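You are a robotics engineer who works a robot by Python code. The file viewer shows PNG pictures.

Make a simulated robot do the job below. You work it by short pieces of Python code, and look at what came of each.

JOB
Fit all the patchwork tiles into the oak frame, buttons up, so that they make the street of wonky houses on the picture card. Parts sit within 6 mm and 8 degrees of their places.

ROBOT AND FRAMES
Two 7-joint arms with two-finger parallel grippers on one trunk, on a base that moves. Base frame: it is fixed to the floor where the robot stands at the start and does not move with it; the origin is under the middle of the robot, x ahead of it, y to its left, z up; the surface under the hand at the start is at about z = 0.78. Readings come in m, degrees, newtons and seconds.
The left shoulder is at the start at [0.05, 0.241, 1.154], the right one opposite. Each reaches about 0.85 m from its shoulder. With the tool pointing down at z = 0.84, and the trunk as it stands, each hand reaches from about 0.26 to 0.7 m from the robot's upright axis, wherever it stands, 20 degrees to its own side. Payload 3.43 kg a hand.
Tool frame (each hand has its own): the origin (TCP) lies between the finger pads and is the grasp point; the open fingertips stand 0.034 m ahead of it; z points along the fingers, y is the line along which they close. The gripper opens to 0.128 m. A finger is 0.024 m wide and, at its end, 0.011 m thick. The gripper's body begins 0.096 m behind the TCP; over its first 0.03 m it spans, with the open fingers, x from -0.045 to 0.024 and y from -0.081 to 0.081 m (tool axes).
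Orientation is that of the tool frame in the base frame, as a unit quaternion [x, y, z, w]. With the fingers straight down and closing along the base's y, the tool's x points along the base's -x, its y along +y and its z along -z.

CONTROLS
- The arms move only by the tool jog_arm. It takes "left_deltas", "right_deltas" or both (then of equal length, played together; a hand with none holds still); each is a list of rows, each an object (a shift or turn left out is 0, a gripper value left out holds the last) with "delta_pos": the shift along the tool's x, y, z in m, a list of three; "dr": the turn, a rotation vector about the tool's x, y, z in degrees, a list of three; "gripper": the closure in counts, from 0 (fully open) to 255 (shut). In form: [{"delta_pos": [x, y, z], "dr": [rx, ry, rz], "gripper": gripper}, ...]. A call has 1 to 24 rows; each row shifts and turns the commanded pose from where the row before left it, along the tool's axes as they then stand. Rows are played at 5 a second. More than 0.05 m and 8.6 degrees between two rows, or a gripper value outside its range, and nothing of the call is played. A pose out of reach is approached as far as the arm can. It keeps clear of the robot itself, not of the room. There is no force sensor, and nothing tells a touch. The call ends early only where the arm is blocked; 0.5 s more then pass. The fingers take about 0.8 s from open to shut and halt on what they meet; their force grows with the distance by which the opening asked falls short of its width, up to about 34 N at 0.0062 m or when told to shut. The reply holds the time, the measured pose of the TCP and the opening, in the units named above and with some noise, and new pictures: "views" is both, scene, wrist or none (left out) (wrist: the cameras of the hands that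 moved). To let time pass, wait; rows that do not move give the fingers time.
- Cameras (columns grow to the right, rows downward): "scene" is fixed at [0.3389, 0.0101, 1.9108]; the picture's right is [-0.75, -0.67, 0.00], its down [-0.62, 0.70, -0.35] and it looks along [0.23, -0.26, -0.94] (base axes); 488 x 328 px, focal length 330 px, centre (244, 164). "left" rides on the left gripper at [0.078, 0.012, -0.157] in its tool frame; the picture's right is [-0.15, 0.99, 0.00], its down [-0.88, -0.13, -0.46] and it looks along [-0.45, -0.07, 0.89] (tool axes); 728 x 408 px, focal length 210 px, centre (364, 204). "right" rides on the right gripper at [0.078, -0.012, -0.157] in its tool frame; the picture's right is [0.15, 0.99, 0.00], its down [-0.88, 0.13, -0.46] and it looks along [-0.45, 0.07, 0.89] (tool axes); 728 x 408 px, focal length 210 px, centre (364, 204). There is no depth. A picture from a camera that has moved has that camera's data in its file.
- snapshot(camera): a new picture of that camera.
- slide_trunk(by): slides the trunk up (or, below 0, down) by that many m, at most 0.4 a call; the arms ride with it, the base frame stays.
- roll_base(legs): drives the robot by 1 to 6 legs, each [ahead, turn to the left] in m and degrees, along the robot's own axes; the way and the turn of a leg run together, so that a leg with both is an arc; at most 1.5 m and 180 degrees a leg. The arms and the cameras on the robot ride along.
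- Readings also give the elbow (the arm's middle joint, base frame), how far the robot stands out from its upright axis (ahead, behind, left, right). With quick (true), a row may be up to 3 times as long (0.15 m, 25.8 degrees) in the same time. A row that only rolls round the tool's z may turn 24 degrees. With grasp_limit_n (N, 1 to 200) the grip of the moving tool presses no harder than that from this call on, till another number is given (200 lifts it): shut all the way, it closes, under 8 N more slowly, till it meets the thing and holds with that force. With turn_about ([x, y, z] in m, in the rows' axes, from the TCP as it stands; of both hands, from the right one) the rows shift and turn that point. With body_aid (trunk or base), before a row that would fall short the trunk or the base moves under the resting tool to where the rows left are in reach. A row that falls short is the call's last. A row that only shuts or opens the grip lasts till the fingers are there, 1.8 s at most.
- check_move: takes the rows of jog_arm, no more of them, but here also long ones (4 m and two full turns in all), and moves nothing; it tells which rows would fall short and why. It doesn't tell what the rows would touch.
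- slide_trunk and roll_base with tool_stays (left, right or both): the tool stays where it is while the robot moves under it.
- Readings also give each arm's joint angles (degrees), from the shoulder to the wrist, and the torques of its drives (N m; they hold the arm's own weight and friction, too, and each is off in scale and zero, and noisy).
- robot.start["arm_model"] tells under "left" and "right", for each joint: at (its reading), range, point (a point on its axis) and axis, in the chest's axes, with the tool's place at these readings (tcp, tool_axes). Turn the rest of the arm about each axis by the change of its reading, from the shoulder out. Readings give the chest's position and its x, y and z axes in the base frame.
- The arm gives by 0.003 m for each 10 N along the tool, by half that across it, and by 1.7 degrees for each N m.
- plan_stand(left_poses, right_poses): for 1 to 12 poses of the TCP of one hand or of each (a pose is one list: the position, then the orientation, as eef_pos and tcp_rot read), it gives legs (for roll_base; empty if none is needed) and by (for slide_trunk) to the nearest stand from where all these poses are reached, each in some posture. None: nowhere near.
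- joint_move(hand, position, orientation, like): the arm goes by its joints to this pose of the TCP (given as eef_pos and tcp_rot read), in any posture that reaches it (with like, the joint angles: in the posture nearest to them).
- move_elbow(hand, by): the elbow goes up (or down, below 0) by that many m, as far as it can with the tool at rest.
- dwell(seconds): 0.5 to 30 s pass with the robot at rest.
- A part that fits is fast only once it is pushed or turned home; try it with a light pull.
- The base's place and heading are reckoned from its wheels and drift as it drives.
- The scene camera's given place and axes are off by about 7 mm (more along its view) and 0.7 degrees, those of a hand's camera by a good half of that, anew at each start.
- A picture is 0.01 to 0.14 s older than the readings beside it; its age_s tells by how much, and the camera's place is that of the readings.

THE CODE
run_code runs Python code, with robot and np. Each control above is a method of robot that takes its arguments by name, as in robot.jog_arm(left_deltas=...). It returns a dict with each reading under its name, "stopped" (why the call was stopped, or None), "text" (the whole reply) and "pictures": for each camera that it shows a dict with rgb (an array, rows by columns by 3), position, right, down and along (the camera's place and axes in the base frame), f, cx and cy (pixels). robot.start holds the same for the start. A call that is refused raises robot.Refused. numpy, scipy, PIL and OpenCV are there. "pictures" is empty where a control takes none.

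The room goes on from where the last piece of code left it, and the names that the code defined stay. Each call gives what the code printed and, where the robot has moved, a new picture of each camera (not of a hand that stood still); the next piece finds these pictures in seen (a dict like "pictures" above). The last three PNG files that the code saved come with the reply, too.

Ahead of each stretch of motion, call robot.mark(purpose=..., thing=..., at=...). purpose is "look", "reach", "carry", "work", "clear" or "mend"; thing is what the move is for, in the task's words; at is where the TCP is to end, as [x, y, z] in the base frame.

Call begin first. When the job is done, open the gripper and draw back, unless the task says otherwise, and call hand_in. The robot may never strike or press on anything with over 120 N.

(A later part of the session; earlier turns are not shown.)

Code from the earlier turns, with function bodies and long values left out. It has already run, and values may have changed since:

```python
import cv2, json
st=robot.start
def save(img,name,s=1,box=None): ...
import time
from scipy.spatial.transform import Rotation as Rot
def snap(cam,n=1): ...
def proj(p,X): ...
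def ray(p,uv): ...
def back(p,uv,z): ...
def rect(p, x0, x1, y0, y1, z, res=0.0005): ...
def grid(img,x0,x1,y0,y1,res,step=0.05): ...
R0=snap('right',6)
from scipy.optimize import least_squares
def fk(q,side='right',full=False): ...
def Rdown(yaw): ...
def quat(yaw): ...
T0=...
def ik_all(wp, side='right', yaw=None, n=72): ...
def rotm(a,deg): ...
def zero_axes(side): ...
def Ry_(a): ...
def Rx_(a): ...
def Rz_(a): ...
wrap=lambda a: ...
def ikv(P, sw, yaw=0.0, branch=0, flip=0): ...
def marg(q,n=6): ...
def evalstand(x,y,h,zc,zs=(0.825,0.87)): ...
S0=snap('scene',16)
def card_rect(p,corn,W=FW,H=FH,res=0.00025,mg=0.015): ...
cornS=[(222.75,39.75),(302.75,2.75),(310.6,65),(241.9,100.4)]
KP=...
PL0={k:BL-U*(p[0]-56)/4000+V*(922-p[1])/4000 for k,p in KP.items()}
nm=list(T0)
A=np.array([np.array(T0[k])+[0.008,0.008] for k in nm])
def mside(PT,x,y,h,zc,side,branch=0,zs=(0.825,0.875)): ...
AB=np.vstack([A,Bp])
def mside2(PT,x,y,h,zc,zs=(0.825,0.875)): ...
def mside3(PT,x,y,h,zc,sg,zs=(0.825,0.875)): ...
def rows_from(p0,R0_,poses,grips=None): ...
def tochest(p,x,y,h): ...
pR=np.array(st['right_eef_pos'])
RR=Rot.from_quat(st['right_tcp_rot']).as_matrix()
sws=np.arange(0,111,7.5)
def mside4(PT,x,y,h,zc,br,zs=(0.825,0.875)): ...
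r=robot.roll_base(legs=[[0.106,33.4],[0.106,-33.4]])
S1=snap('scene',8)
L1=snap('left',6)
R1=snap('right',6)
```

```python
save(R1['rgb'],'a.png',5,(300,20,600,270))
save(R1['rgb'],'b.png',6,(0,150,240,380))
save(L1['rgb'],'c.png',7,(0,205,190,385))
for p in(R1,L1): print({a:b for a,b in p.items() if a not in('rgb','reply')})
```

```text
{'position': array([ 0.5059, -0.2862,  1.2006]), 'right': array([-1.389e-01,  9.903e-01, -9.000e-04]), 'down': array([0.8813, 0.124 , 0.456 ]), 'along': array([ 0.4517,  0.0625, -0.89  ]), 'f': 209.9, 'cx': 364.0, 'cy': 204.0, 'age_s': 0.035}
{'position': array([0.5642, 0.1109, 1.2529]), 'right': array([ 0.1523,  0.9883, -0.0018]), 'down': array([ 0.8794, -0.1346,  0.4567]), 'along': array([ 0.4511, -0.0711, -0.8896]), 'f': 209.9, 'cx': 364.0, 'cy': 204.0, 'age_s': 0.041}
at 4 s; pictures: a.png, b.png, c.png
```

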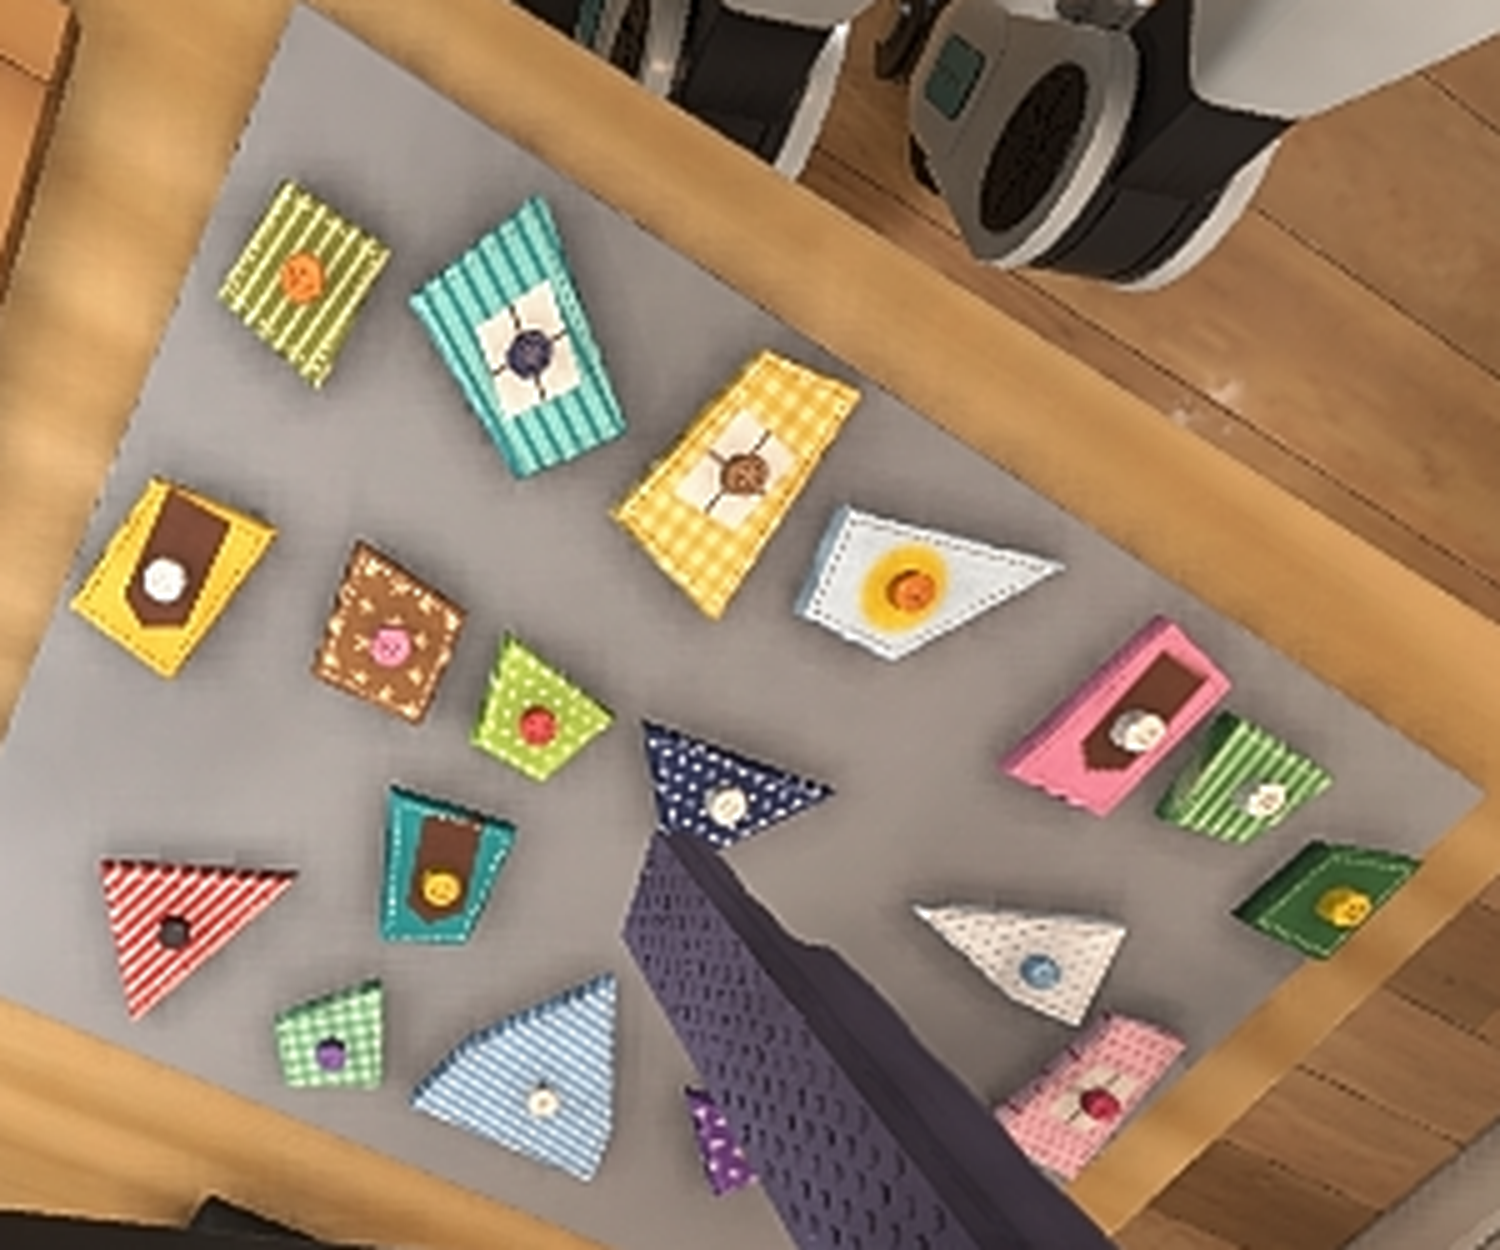

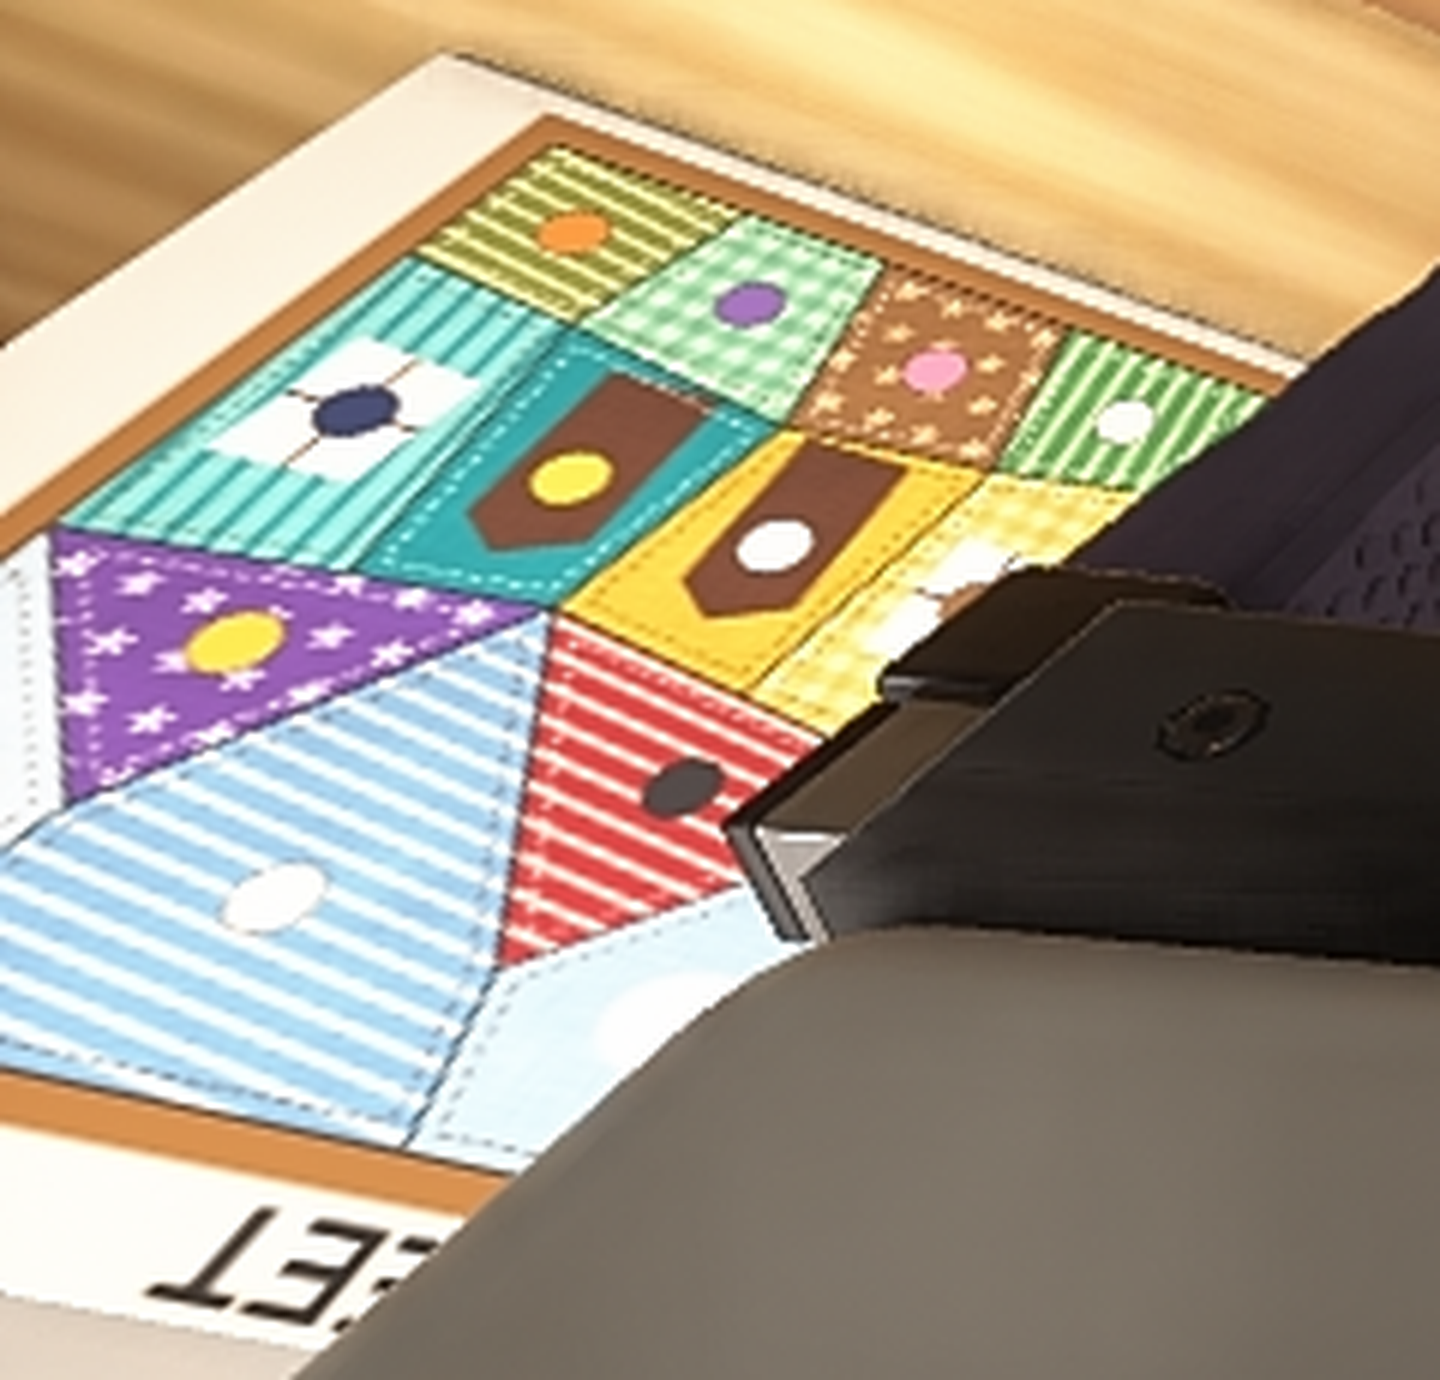

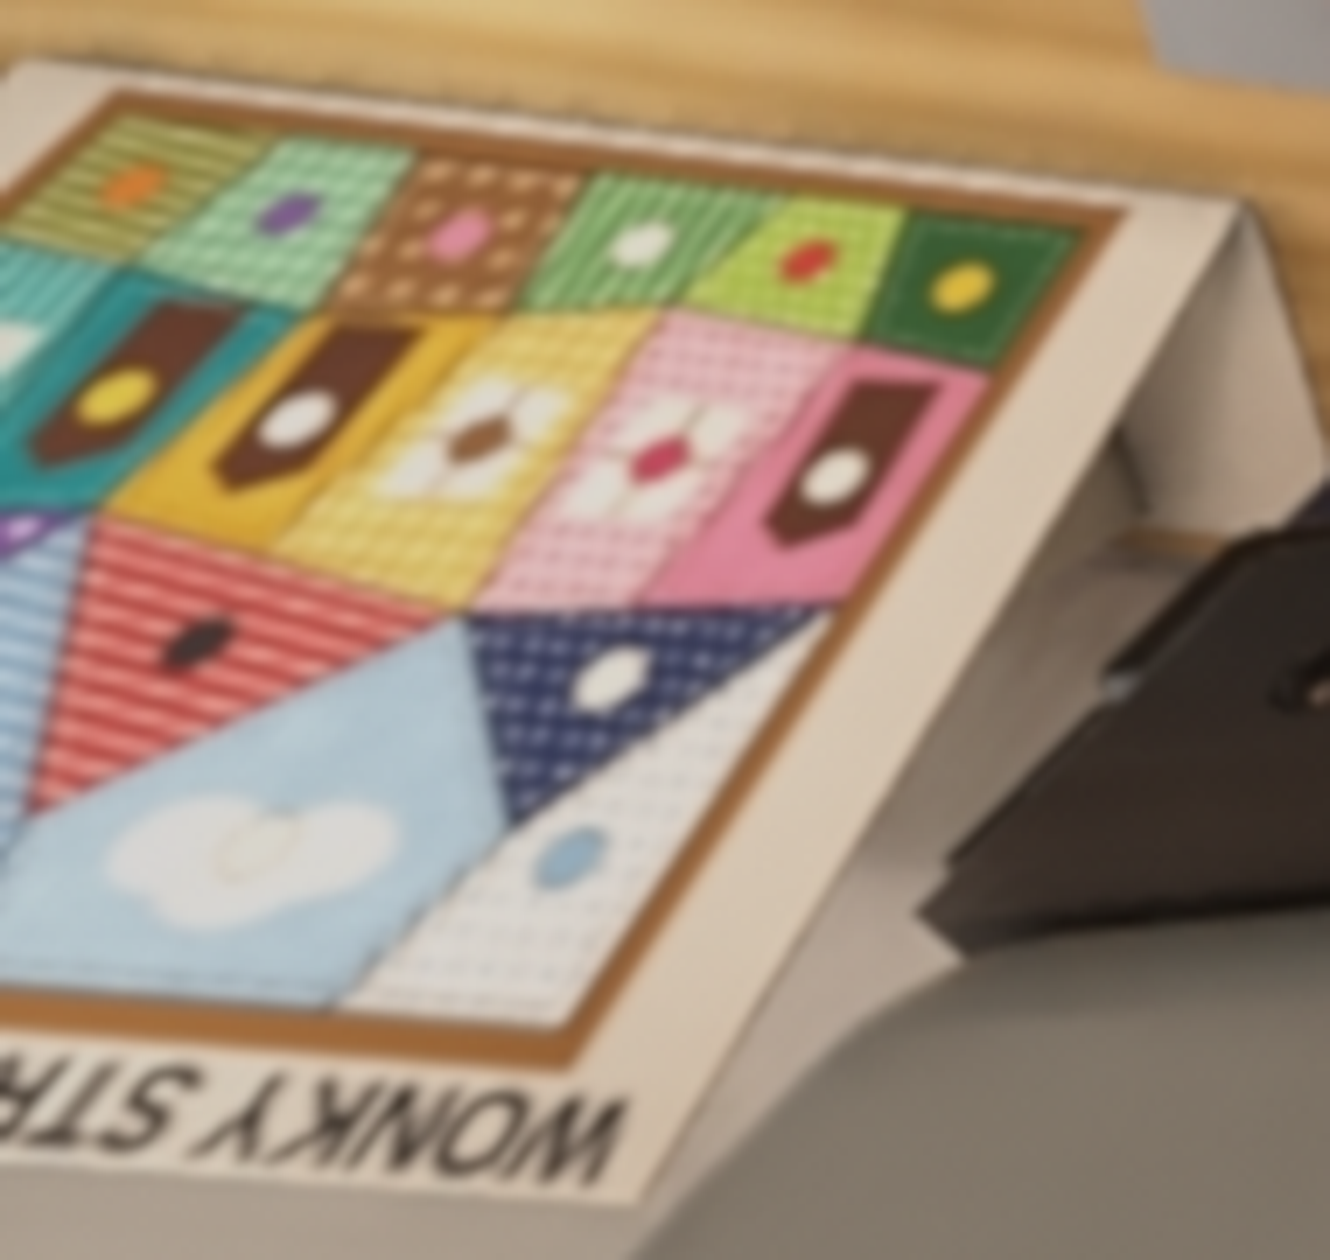

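```python
import os; print(os.cpu_count())
def snap(cam,n=1):
    ps=[robot.snapshot(camera=cam)['pictures'][cam] for i in range(n)]
    p=dict(ps[-1]); p['rgb']=np.mean([q['rgb'].astype(np.float32) for q in ps],0)
    p['position']=np.mean([q['position'] for q in ps],0); p['allpos']=np.array([q['position'] for q in ps])
    M=np.mean([np.stack([q['right'],q['down'],q['along']],1) for q in ps],0); u,s,vt=np.linalg.svd(M); M=u@vt
    p['right'],p['down'],p['along']=M.T; p['allal']=np.array([q['along'] for q in ps]); p['cam']=cam
    p['n']=n; p['noise']=float(np.std(ps[0]['rgb'].astype(float)-ps[-1]['rgb']))
    return p
t=time.time(); R1=snap('right',8); print(time.time()-t,R1['allpos'],R1['allal'],R1['noise']); L1=snap('left',8); print(L1['allpos'].std(0),L1['noise'])
CELL=dict(dgreen='B0 B1 G1 G0',lime='B1 B2 G2 G1',gstripe='B2 B3 G3 G2',brown='B3 B4 G4 G3',mint='B4 B5 G5 G4',olive='B5 B6 G6 G5',pinkdoor='G0 G1 E1 E0',pinkwin='G1 G2 E2 E1',yelwin='G2 G3 E3 E2',yeldoor='G3 G4 E4 E3',tealdoor='G4 G5 E5 E4',tealwin='G5 G6 E6 E5',navy='E0 E2 A1',red='E2 E4 A2',purple='E4 E6 A3',white='E0 A1 T1 T0',cloud='E2 A2 T2 T1 A1',bstripe='E4 A3 T3 T2 A2',sun='E6 T4 T3 A3')
CELL={k:v.split() for k,v in CELL.items()}
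def sc(d,s,o): return {k:np.array(v)/s+o for k,v in d.items()}
aR1=sc(dict(B6=(556,142),B5=(742,211),B4=(886,261),B3=(1068,328),G6=(412,254),G5=(574,325),G4=(786,426),G3=(992,472),E6=(50,527),E5=(352,570),E4=(553,610),E3=(748,696),A3=(68,808),A2=(497,969),T2=(403,1148),olive=(576,233),mint=(749,305),brown=(936,371),gstripe=(1124,422),tealwin=(356,411),tealdoor=(571,478),yeldoor=(776,545),purple=(236,643),red=(682,787),bstripe=(274,899)),6,(0,150))
aL1=sc(dict(B6=(122,115),B5=(283,135),B4=(420,152),B3=(595,172),B2=(797,197),B1=(905,210),B0=(1084,232),G5=(125,266),G4=(318,312),G3=(512,315),G2=(672,306),G1=(858,345),G0=(991,373),E4=(98,512),E3=(268,553),E2=(462,613),E1=(635,607),E0=(836,601),A2=(24,822),A1=(510,832),T1=(332,1012),T0=(560,1029),olive=(133,186),mint=(289,214),brown=(460,235),gstripe=(642,245),lime=(808,262),dgreen=(964,286),tealdoor=(117,397),yeldoor=(297,419),yelwin=(482,440),pinkwin=(659,459),pinkdoor=(836,476),red=(198,645),navy=(611,681),white=(572,857),cloud=(256,848)),7,(0,205))
aL0=sc(dict(B6=(648,136),B5=(785,152),B4=(905,165),B3=(1050,183),G6=(553,259),G5=(680,281),G4=(838,322),G3=(1003,322),E6=(352,530),E5=(548,521),E4=(688,515),A3=(385,735),A2=(678,800),T4=(60,907),T3=(226,918),olive=(672,204),mint=(804,228),brown=(949,245),gstripe=(1101,250),tealwin=(534,391),tealdoor=(687,405),yeldoor=(838,424),purple=(476,590),red=(787,637),bstripe=(521,778),sun=(257,765)),7,(0,255))
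V0=dict(B0=(56,922),B1=(277,922),B2=(420,922),B3=(650,922),B4=(872,922),B5=(1022,922),B6=(1212,922),G0=(56,728),G1=(232,750),G2=(455,768),G3=(622,735),G4=(818,705),G5=(1050,748),G6=(1212,755),E0=(56,460),E1=(258,432),E2=(415,410),E3=(652,447),E4=(848,478),E5=(1010,455),E6=(1212,428),A1=(218,218),A2=(652,195),A3=(1010,230),T0=(56,60),T1=(258,60),T2=(622,60),T3=(1045,60),T4=(1212,60))
Hs=np.linalg.inv(cv2.getPerspectiveTransform(np.float32(cornS)-0.5,np.float32([[60,60],[1212,60],[1212,924],[60,924]])-0.5))
def hom(H,p):
    p=np.asarray(p,float); q=np.concatenate([p,np.ones(p.shape[:-1]+(1,))],-1)@H.T; return q[...,:2]/q[...,2:]
aS={k:hom(Hs,np.array(v)-0.5)+0.5 for k,v in {**KP,**{k:v for k,v in V0.items() if k in('E2','E4','A1','A2','A3','G1','G2','G3','G4','G5')}}.items()}
VN=list(V0); 
def centroid(P):
    x,y=P.T; c=x*np.roll(y,-1)-np.roll(x,-1)*y; return np.array([((x+np.roll(x,-1))*c).sum(),((y+np.roll(y,-1))*c).sum()])/(3*c.sum())
LV={k:np.array([(v[0]-56)/1156*288,(922-v[1])/862*216]) for k,v in V0.items()}
LK={k:np.array([(v[0]-56)/1156*288,(922-v[1])/862*216]) for k,v in KP.items()}
def constrain(Vv):
    Vv={k:np.array(v,float) for k,v in Vv.items()}
    for k in Vv:
        if k[0]=='B': Vv[k][1]=0
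        if k[0]=='T': Vv[k][1]=216
        if k[1]=='0': Vv[k][0]=0
        if k in('B6','G6','E6','T4'): Vv[k][0]=288
    for m,a,b in(('E1','E0','E2'),('E3','E2','E4'),('E5','E4','E6')):
        t=(Vv[m][0]-Vv[a][0])/(Vv[b][0]-Vv[a][0]); Vv[m][1]=Vv[a][1]+t*(Vv[b][1]-Vv[a][1])
    return Vv
anns=[(aR1,0.2),(aL1,0.3),(aL0,0.3),(aS,0.25)]
H0=[cv2.findHomography(np.array([{**LV,**LK}[k] for k in a]),np.array(list(a.values())))[0] for a,_ in anns]
def unp(x):
    Vv=constrain(dict(zip(VN,x[:58].reshape(-1,2)))); K=dict(zip(nm,x[58:96].reshape(-1,2)))
    return Vv,K,[np.append(h,1).reshape(3,3) for h in x[96:].reshape(-1,8)]
x0=np.concatenate([np.ravel([LV[k] for k in VN]),np.ravel([LK[k] for k in nm])]+[h.ravel()[:8] for h in H0])
def f(x):
    Vv,K,Hh=unp(x); D={**Vv,**K}
    return np.concatenate([((hom(h,[D[k] for k in a])-list(a.values()))/s).ravel() for (a,s),h in zip(anns,Hh)]+[(x[:58]-x0[:58])*0.01])
s=least_squares(f,x0,x_scale='jac',loss='soft_l1'); LV,LK,HC=unp(s.x); print(np.std(s.fun))
print({k:np.round(v,1).tolist() for k,v in LV.items()})
print({k:np.round(LK[k]-centroid(np.array([LV[v] for v in CELL[k]])),1).tolist() for k in nm})
```

```text
2
3.6165473461151123 [[ 0.5059 -0.2862  1.2006]
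 [ 0.5059 -0.2862  1.2006]
 [ 0.5059 -0.2862  1.2006]
 [ 0.5059 -0.2862  1.2006]
 [ 0.5059 -0.2862  1.2006]
 [ 0.5059 -0.2862  1.2006]
 [ 0.5059 -0.2862  1.2006]
 [ 0.5059 -0.2862  1.2006]] [[ 0.4517  0.0625 -0.89  ]
 [ 0.4517  0.0625 -0.89  ]
 [ 0.4517  0.0625 -0.89  ]
 [ 0.4517  0.0625 -0.89  ]
 [ 0.4517  0.0625 -0.89  ]
 [ 0.4517  0.0625 -0.89  ]
 [ 0.4517  0.0625 -0.89  ]
 [ 0.4517  0.0625 -0.89  ]] 1.1580872357861534
[0.00000000e+00 0.00000000e+00 2.22044605e-16] 3.4825106753053583
0.6387619978955292
{'B0': [0.0, 0.0], 'B1': [55.8, 0.0], 'B2': [89.0, 0.0], 'B3': [150.6, 0.0], 'B4': [202.0, 0.0], 'B5': [240.9, 0.0], 'B6': [288.0, 0.0], 'G0': [0.0, 47.8], 'G1': [42.2, 43.5], 'G2': [99.7, 38.5], 'G3': [139.7, 47.0], 'G4': [189.3, 52.7], 'G5': [246.9, 45.1], 'G6': [288.0, 41.2], 'E0': [0.0, 115.5], 'E1': [50.3, 121.8], 'E2': [91.1, 126.9], 'E3': [148.5, 118.4], 'E4': [197.5, 111.1], 'E5': [235.8, 116.3], 'E6': [288.0, 123.5], 'A1': [41.4, 176.4], 'A2': [150.1, 182.9], 'A3': [238.4, 172.9], 'T0': [0.0, 216.0], 'T1': [52.0, 216.0], 'T2': [139.9, 216.0], 'T3': [245.7, 216.0], 'T4': [288.0, 216.0]}
{'cloud': [1.4, 2.5], 'purple': [0.3, 0.0], 'bstripe': [-0.6, 1.1], 'mint': [0.5, -1.3], 'red': [-0.1, 0.4], 'pinkwin': [0.0, 2.5], 'white': [3.6, 0.4], 'tealdoor': [-0.2, 2.3], 'dgreen': [-0.5, 0.6], 'navy': [-1.0, 0.6], 'lime': [0.5, -1.9], 'brown': [-0.5, 0.2], 'yeldoor': [1.6, -0.1], 'gstripe': [-0.4, 1.4], 'pinkdoor': [-0.8, -0.9], 'sun': [-1.7, 2.5], 'yelwin': [1.5, -2.5], 'tealwin': [0.2, -1.7], 'olive': [-0.1, 0.5]}
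at 4 s; pictures: none, as the robot has not moved
```

```python
from scipy.ndimage import map_coordinates,gaussian_filter,gaussian_filter1d,spline_filter
def samp(img,uv,order=3):
    uv=np.asarray(uv,np.float32)-0.5; sh=uv.shape[:-1]
    if order==3:
        o=np.stack([map_coordinates(img[...,c],[uv[...,1].ravel(),uv[...,0].ravel()],order=3,mode='nearest',prefilter=False) for c in range(3)],-1)
    else:
        o=np.stack([map_coordinates(img[...,c],[uv[...,1].ravel(),uv[...,0].ravel()],order=1,mode='nearest') for c in range(3)],-1)
    return o.reshape(sh+(3,))
def coef(p):
    if 'coef' not in p: p['coef']=np.stack([spline_filter(p['rgb'][...,c].astype(np.float64),3) for c in range(3)],-1)
    return p['coef']
def cardimg(p,H,res=0.25,mg=8):
    a,b=np.meshgrid(np.arange(-mg,288+mg,res)+res/2,216+mg-np.arange(0,216+2*mg,res)-res/2)
    return np.clip(samp(coef(p),hom(H,np.stack([a,b],-1))),0,255)
def drawlay(im,res=0.25,mg=8):
    im=np.ascontiguousarray(im.astype(np.uint8)); f=lambda v:tuple(np.round(np.array([(v[0]+mg)/res-.5,(216+mg-v[1])/res-.5])*16).astype(int).tolist())
    for k,c in CELL.items():
        for a,b in zip(c,c[1:]+c[:1]):
            for t in np.arange(0,1.001,0.125): cv2.circle(im,f(LV[a]*(1-t)+LV[b]*t),20,(255,0,255),-1,cv2.LINE_AA,4)
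        cv2.circle(im,f(LK[k]),int(7/res*16),(0,0,0),1,cv2.LINE_AA,4)
    return im
save(drawlay(cardimg(R1,HC[0])),'a.png'); save(drawlay(cardimg(L1,HC[1])),'b.png')
```

```text
at 4 s; pictures: a.png, b.png
```

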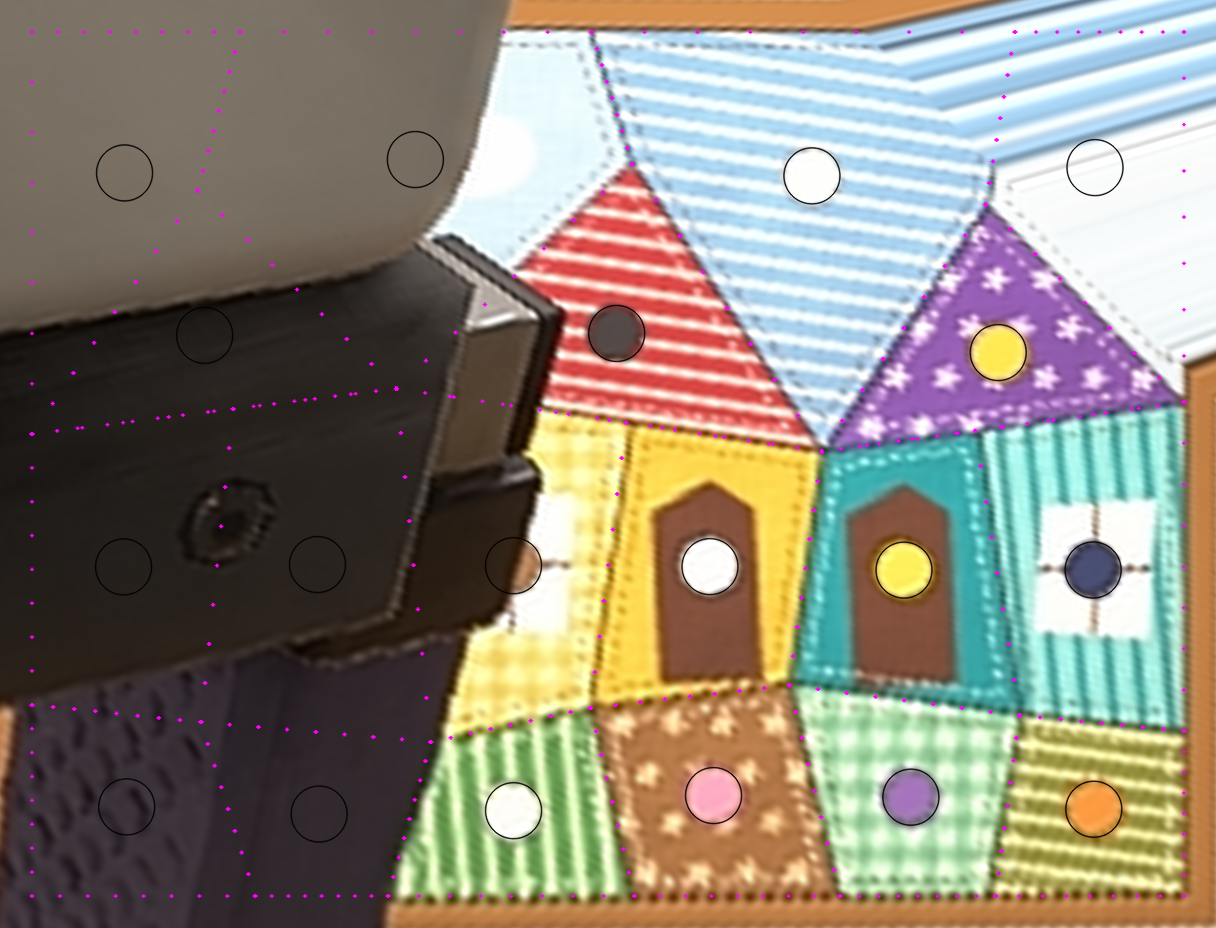

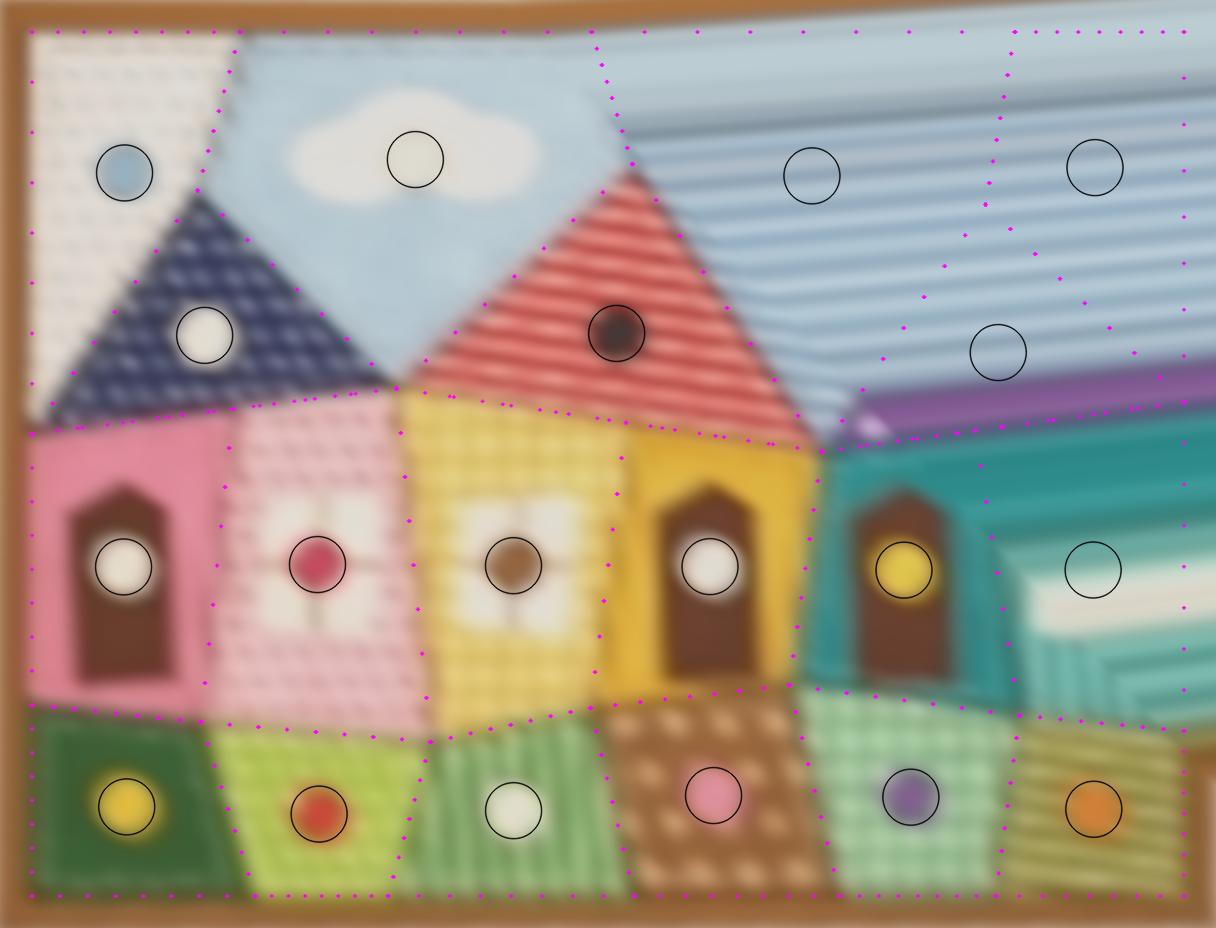

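```python
def rot2(a):
    c,s=np.cos(np.radians(a)),np.sin(np.radians(a)); return np.array([[c,-s],[s,c]])
def inset(Pp,g):
    n=len(Pp); e=np.roll(Pp,-1,0)-Pp; e=e/np.linalg.norm(e,axis=1,keepdims=True); nn=np.stack([-e[:,1],e[:,0]],1)
    n0=np.roll(nn,1,0); return Pp+g*(nn+n0)/(1+(nn*n0).sum(1))[:,None]
def cellpoly(k,g=1.0): return inset(np.array([LV[v] for v in CELL[k]]),g)-LK[k]
def patch(p,c,z,th=0,half=70,res=0.5):
    # top view in tile axes (a right, b up); th = direction of a in the base frame
    t=np.arange(-half,half,res)+res/2; a,b=np.meshgrid(t,-t); xy=np.stack([a,b],-1)@rot2(th).T/1000+c
    return np.clip(samp(coef(p),proj(p,np.concatenate([xy,np.full(a.shape+(1,),z)],-1))),0,255)
def polymask(Pp,half=70,res=0.5):
    n=int(2*half/res); m=np.zeros((n,n),np.uint8)
    cv2.fillPoly(m,[np.round(np.stack([(Pp[:,0]+half)/res-.5,(half-Pp[:,1])/res-.5],1)*16).astype(np.int32)],255,cv2.LINE_AA,4); return m.astype(np.float32)/255
def coarse(p,k,c,z=0.792,ths=np.arange(0,360,2.),sr=16):
    im=patch(p,c,z,0,90,1.0).astype(np.float32); med=np.median(im.reshape(-1,3),0)
    ch=im/(im.sum(-1,keepdims=True)+1); L=np.log(im.sum(-1)+1)
    grey=np.linalg.norm(ch-np.median(ch.reshape(-1,3),0),axis=-1)<0.012
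    c0=np.median(ch[grey],0); L0_=np.median(L[grey])
    d=np.maximum(np.linalg.norm(ch-c0,axis=-1)/0.04,np.maximum((L-L0_)/0.35,(L0_-L-0.3)/0.4)); fg=np.clip(d*2-1,-1,1).astype(np.float32)
    out=[]
    for th in ths:
        Pp=cellpoly(k,0.7)@rot2(th).T; m=polymask(Pp,90-sr,1.0); ring=polymask(inset(Pp,-4),90-sr,1.0)-m
        sc_=cv2.matchTemplate(fg,m-ring,cv2.TM_CCORR); j=np.unravel_index(sc_.argmax(),sc_.shape)
        out.append((sc_.max()/(m.sum()+ring.sum()),th,c+np.array([j[1]-sr,sr-j[0]])/1000))
    return out
TP={}
for k in nm:
    p=S1 if k in('pinkdoor','gstripe','sun') else S0
    o=coarse(p,k,np.array(T0[k])); s_=np.array([a[0] for a in o]); pk=[i for i in range(len(o)) if s_[i]>=max(s_[(i+j)%len(o)] for j in range(-8,9))]
    pk=sorted(pk,key=lambda i:-s_[i])[:3]; TP[k]=np.array([*o[pk[0]][2],o[pk[0]][1]]); print(k,np.round(TP[k],3),[(int(o[i][1]),round(float(s_[i]),3)) for i in pk])
def mosaic(ims,nc):
    h,w=ims[0].shape[:2]; ims=list(ims)+[np.zeros_like(ims[0])]*((-len(ims))%nc)
    return np.vstack([np.hstack(ims[i:i+nc]) for i in range(0,len(ims),nc)])
ims=[]
for k in nm:
    o=coarse(R1,k,TP[k][:2]+[0.012,0.01],ths=TP[k][2]+np.arange(-8,9,2.),sr=22); b=max(o,key=lambda a:a[0])
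    im=np.ascontiguousarray(patch(R1,b[2],0.792,b[1],70).astype(np.uint8)); Pp=cellpoly(k)
    cv2.polylines(im,[np.round(np.stack([(Pp[:,0]+70)*2,(70-Pp[:,1])*2],1)).astype(np.int32)],True,(255,0,255),1,cv2.LINE_AA); cv2.putText(im,k,(4,16),0,0.6,(255,255,0),1); ims.append(im)
save(mosaic(ims,5),'a.png')
```

```text
cloud [8.2e-01 5.8e-02 6.6e+01] [(66, 0.839), (294, 0.741), (200, 0.72)]
purple [ 7.93e-01 -3.50e-02  1.22e+02] [(122, 0.697), (252, 0.694), (22, 0.682)]
bstripe [ 7.73e-01 -1.55e-01  2.52e+02] [(252, 0.793), (14, 0.793), (130, 0.771)]
mint [ 0.76  -0.251 18.   ] [(18, 0.701), (288, 0.671), (104, 0.67)]
red [  0.704  -0.319 150.   ] [(150, 0.733), (282, 0.725), (18, 0.68)]
pinkwin [7.46e-01 1.00e-01 2.42e+02] [(242, 0.761), (74, 0.742), (266, 0.718)]
white [0.68  0.049 2.   ] [(2, 0.768), (204, 0.469), (164, 0.461)]
tealdoor [ 6.73e-01 -2.17e-01  2.70e+02] [(270, 0.721), (72, 0.706), (104, 0.695)]
dgreen [  0.638   0.16  160.   ] [(160, 0.556), (254, 0.552), (56, 0.54)]
navy [ 6.22e-01 -1.13e-01  2.50e+02] [(250, 0.722), (120, 0.643), (20, 0.625)]
lime [ 6.02e-01 -2.00e-01  3.56e+02] [(356, 0.671), (142, 0.67), (174, 0.669)]
brown [ 0.579 -0.259 68.   ] [(68, 0.705), (246, 0.69), (332, 0.686)]
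yeldoor [  0.565  -0.342 250.   ] [(250, 0.683), (56, 0.62), (158, 0.576)]
gstripe [5.93e-01 9.60e-02 2.46e+02] [(246, 0.712), (350, 0.712), (154, 0.667)]
pinkdoor [5.67e-01 3.50e-02 5.60e+01] [(56, 0.721), (248, 0.716), (152, 0.559)]
sun [ 5.34e-01 -7.20e-02  1.74e+02] [(174, 0.771), (0, 0.537)]
yelwin [ 5.10e-01 -1.41e-01  2.46e+02] [(246, 0.74), (52, 0.725), (74, 0.708)]
tealwin [ 4.77e-01 -2.23e-01  2.98e+02] [(298, 0.728), (126, 0.702)]
olive [  0.466  -0.303 154.   ] [(154, 0.562), (246, 0.537), (340, 0.524)]
numpy/_core/fromnumeric.py:3860: RuntimeWarning: Mean of empty slice.
  return _methods._mean(a, axis=axis, dtype=dtype,
numpy/_core/_methods.py:136: RuntimeWarning: invalid value encountered in divide
  ret = um.true_divide(
numpy/_core/_methods.py:144: RuntimeWarning: invalid value encountered in divide
  ret = ret.dtype.type(ret / rcount)
at 4 s; pictures: a.png
```

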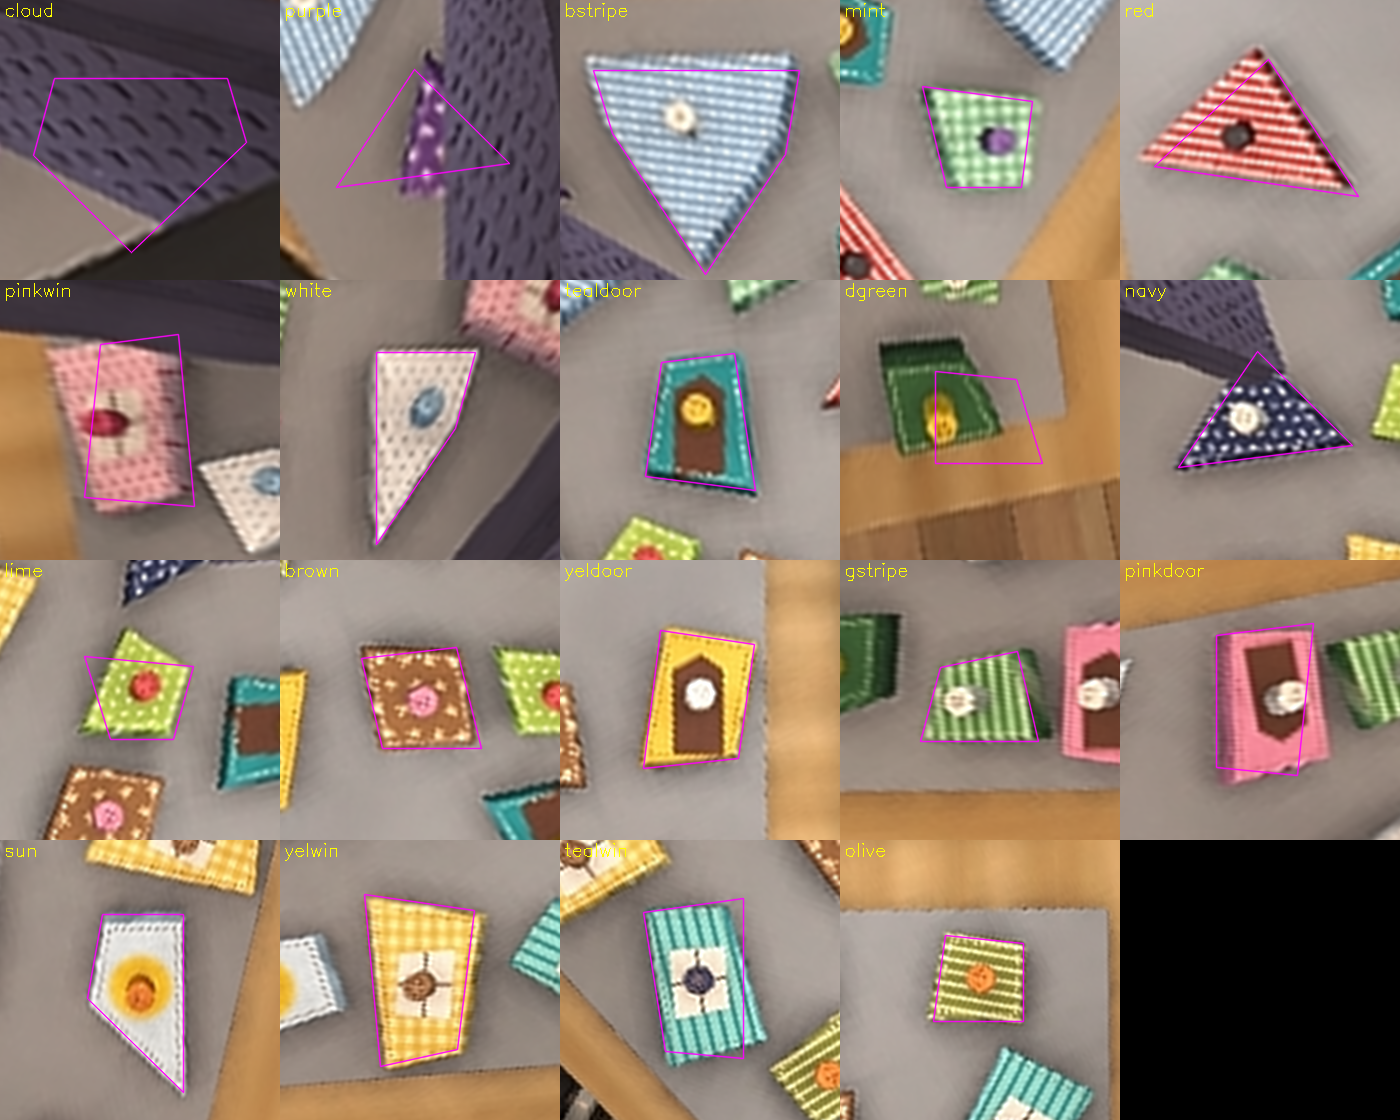

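```python
save(L1['rgb'],'a.png',4.5,(105,20,455,260))
save(R1['rgb'],'b.png',5,(60,0,340,180))
save(R0['rgb'],'c.png',5,(140,60,440,280))
```

```text
at 4 s; pictures: a.png, b.png, c.png
```

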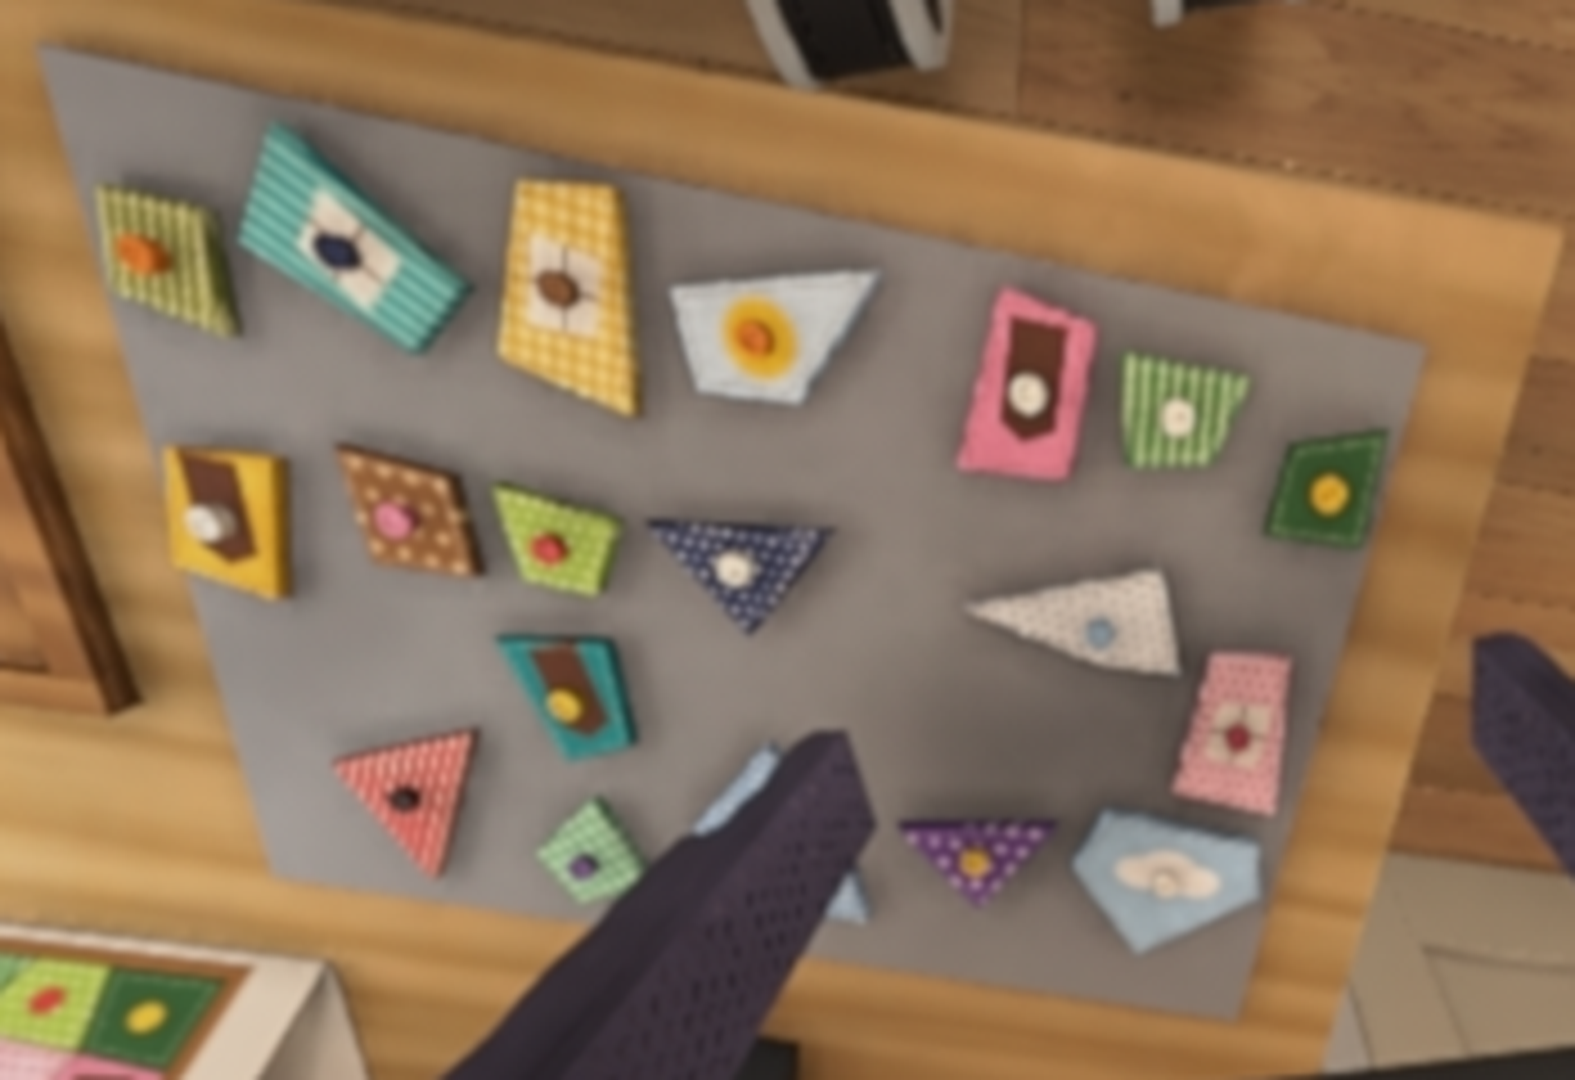

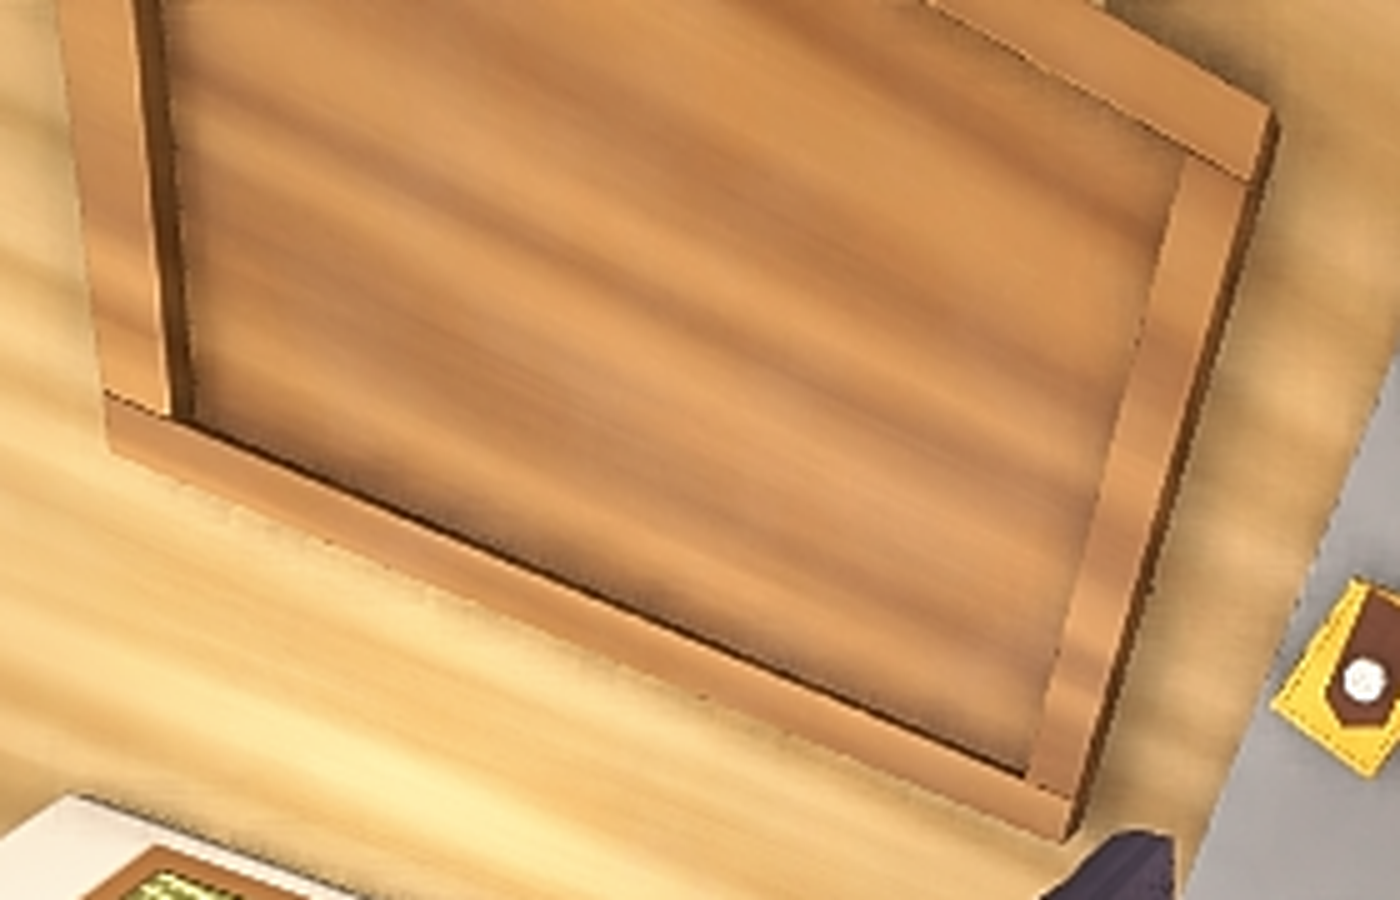

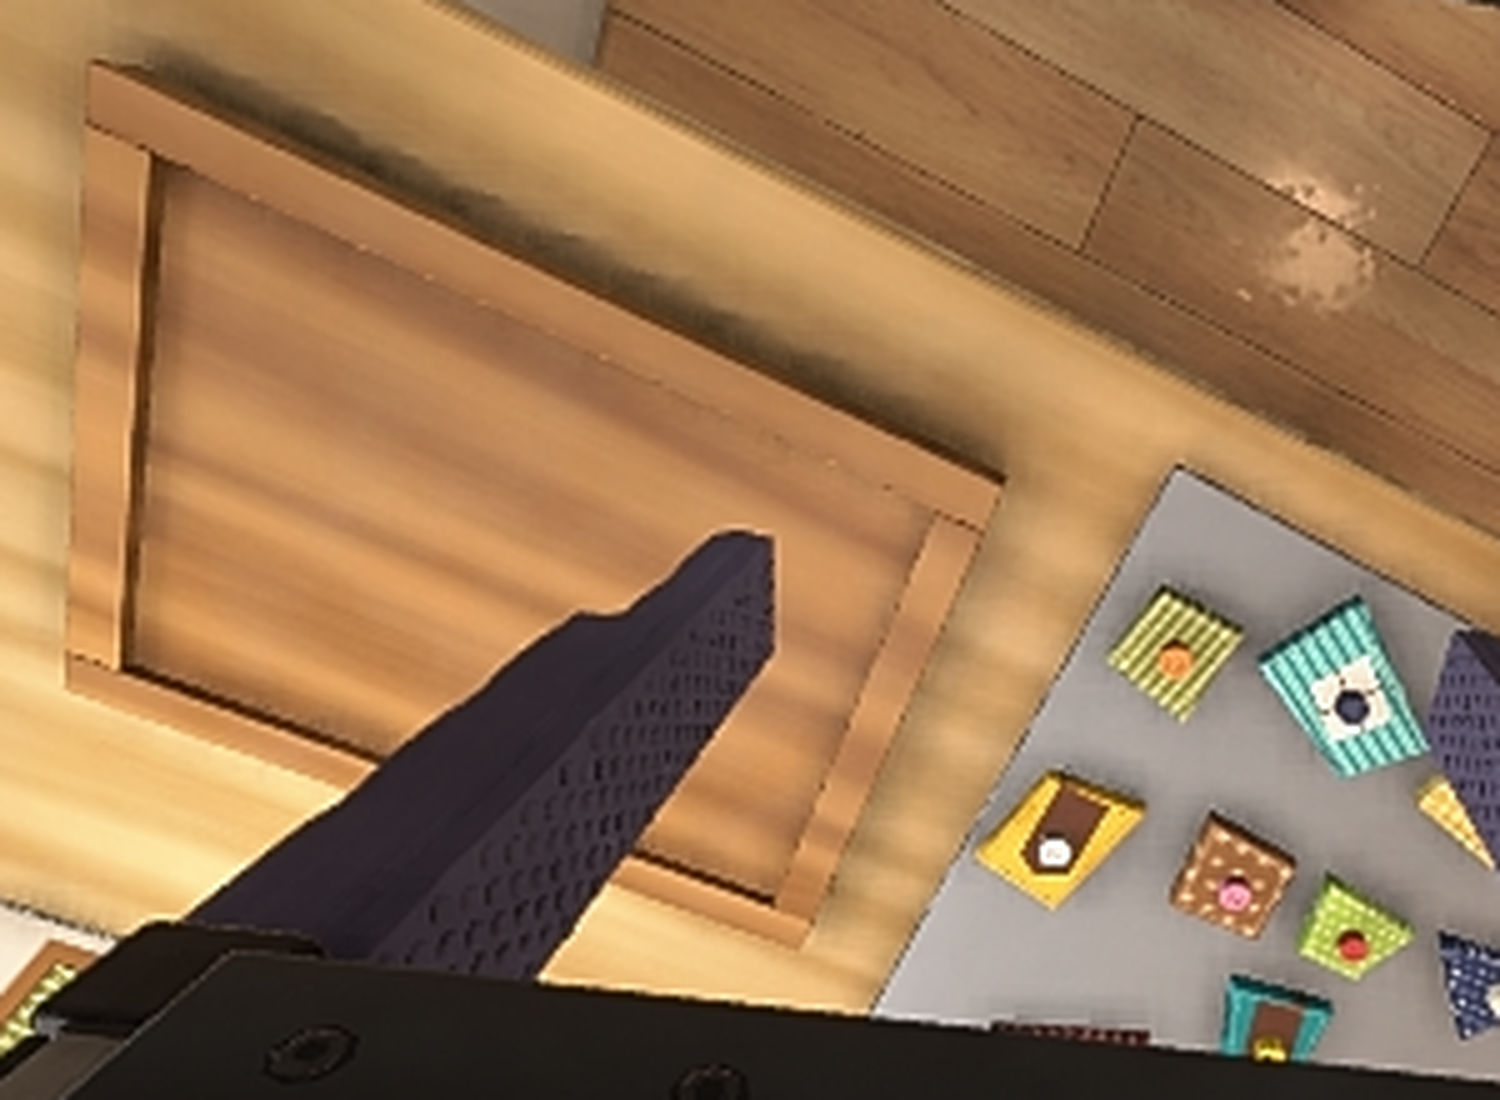

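```python
np.set_printoptions(suppress=True,linewidth=170,precision=4)
for i in range(5):
    r=robot.dwell(seconds=0.5); p=robot.snapshot(camera='right')['pictures']['right']
    print(r['time'],r['right_eef_pos'],r['right_tcp_rot'],p['position'],p['along'],p['right'],r['right_joint angles'],r['chest position'],r['robot x, y, heading'])
```

```text
4.3 [0.582, -0.2754, 1.0457] [0.004, 1.0, 0.0, 0.0] [ 0.5043 -0.2866  1.2014] [ 0.4521  0.0639 -0.8896] [-0.14    0.9902 -0.0001] [-17.2, 129.1, 22.1, 113.2, -55.2, 76.4, -147.4] [0.2012, 0.0605, 1.1534] [0.2012, 0.0606, -0.4]
4.8 [0.582, -0.2754, 1.0457] [0.004, 1.0, 0.0, 0.0] [ 0.5043 -0.2866  1.2014] [ 0.4521  0.0638 -0.8896] [-0.1399  0.9902 -0.0001] [-17.2, 129.1, 22.0, 113.2, -55.2, 76.4, -147.4] [0.2012, 0.0605, 1.1533] [0.2012, 0.0606, -0.4]
5.3 [0.582, -0.2754, 1.0457] [0.004, 1.0, 0.0, 0.0] [ 0.5043 -0.2866  1.2014] [ 0.4522  0.0639 -0.8896] [-0.1399  0.9902  0.0001] [-17.2, 129.1, 22.0, 113.2, -55.2, 76.4, -147.4] [0.2012, 0.0605, 1.1534] [0.2012, 0.0606, -0.4]
5.8 [0.582, -0.2754, 1.0457] [0.004, 1.0, 0.0, 0.0] [ 0.5043 -0.2866  1.2014] [ 0.4522  0.064  -0.8896] [-0.1399  0.9902  0.0001] [-17.2, 129.1, 22.0, 113.2, -55.2, 76.4, -147.4] [0.2012, 0.0605, 1.1533] [0.2012, 0.0606, -0.4]
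6.3 [0.582, -0.2754, 1.0457] [0.004, 1.0, 0.0, 0.0] [ 0.5043 -0.2866  1.2014] [ 0.4522  0.064  -0.8896] [-0.1399  0.9902  0.0001] [-17.2, 129.1, 22.0, 113.2, -55.2, 76.4, -147.4] [0.2012, 0.0605, 1.1533] [0.2012, 0.0606, -0.4]
at 6 s; pictures: scene
```

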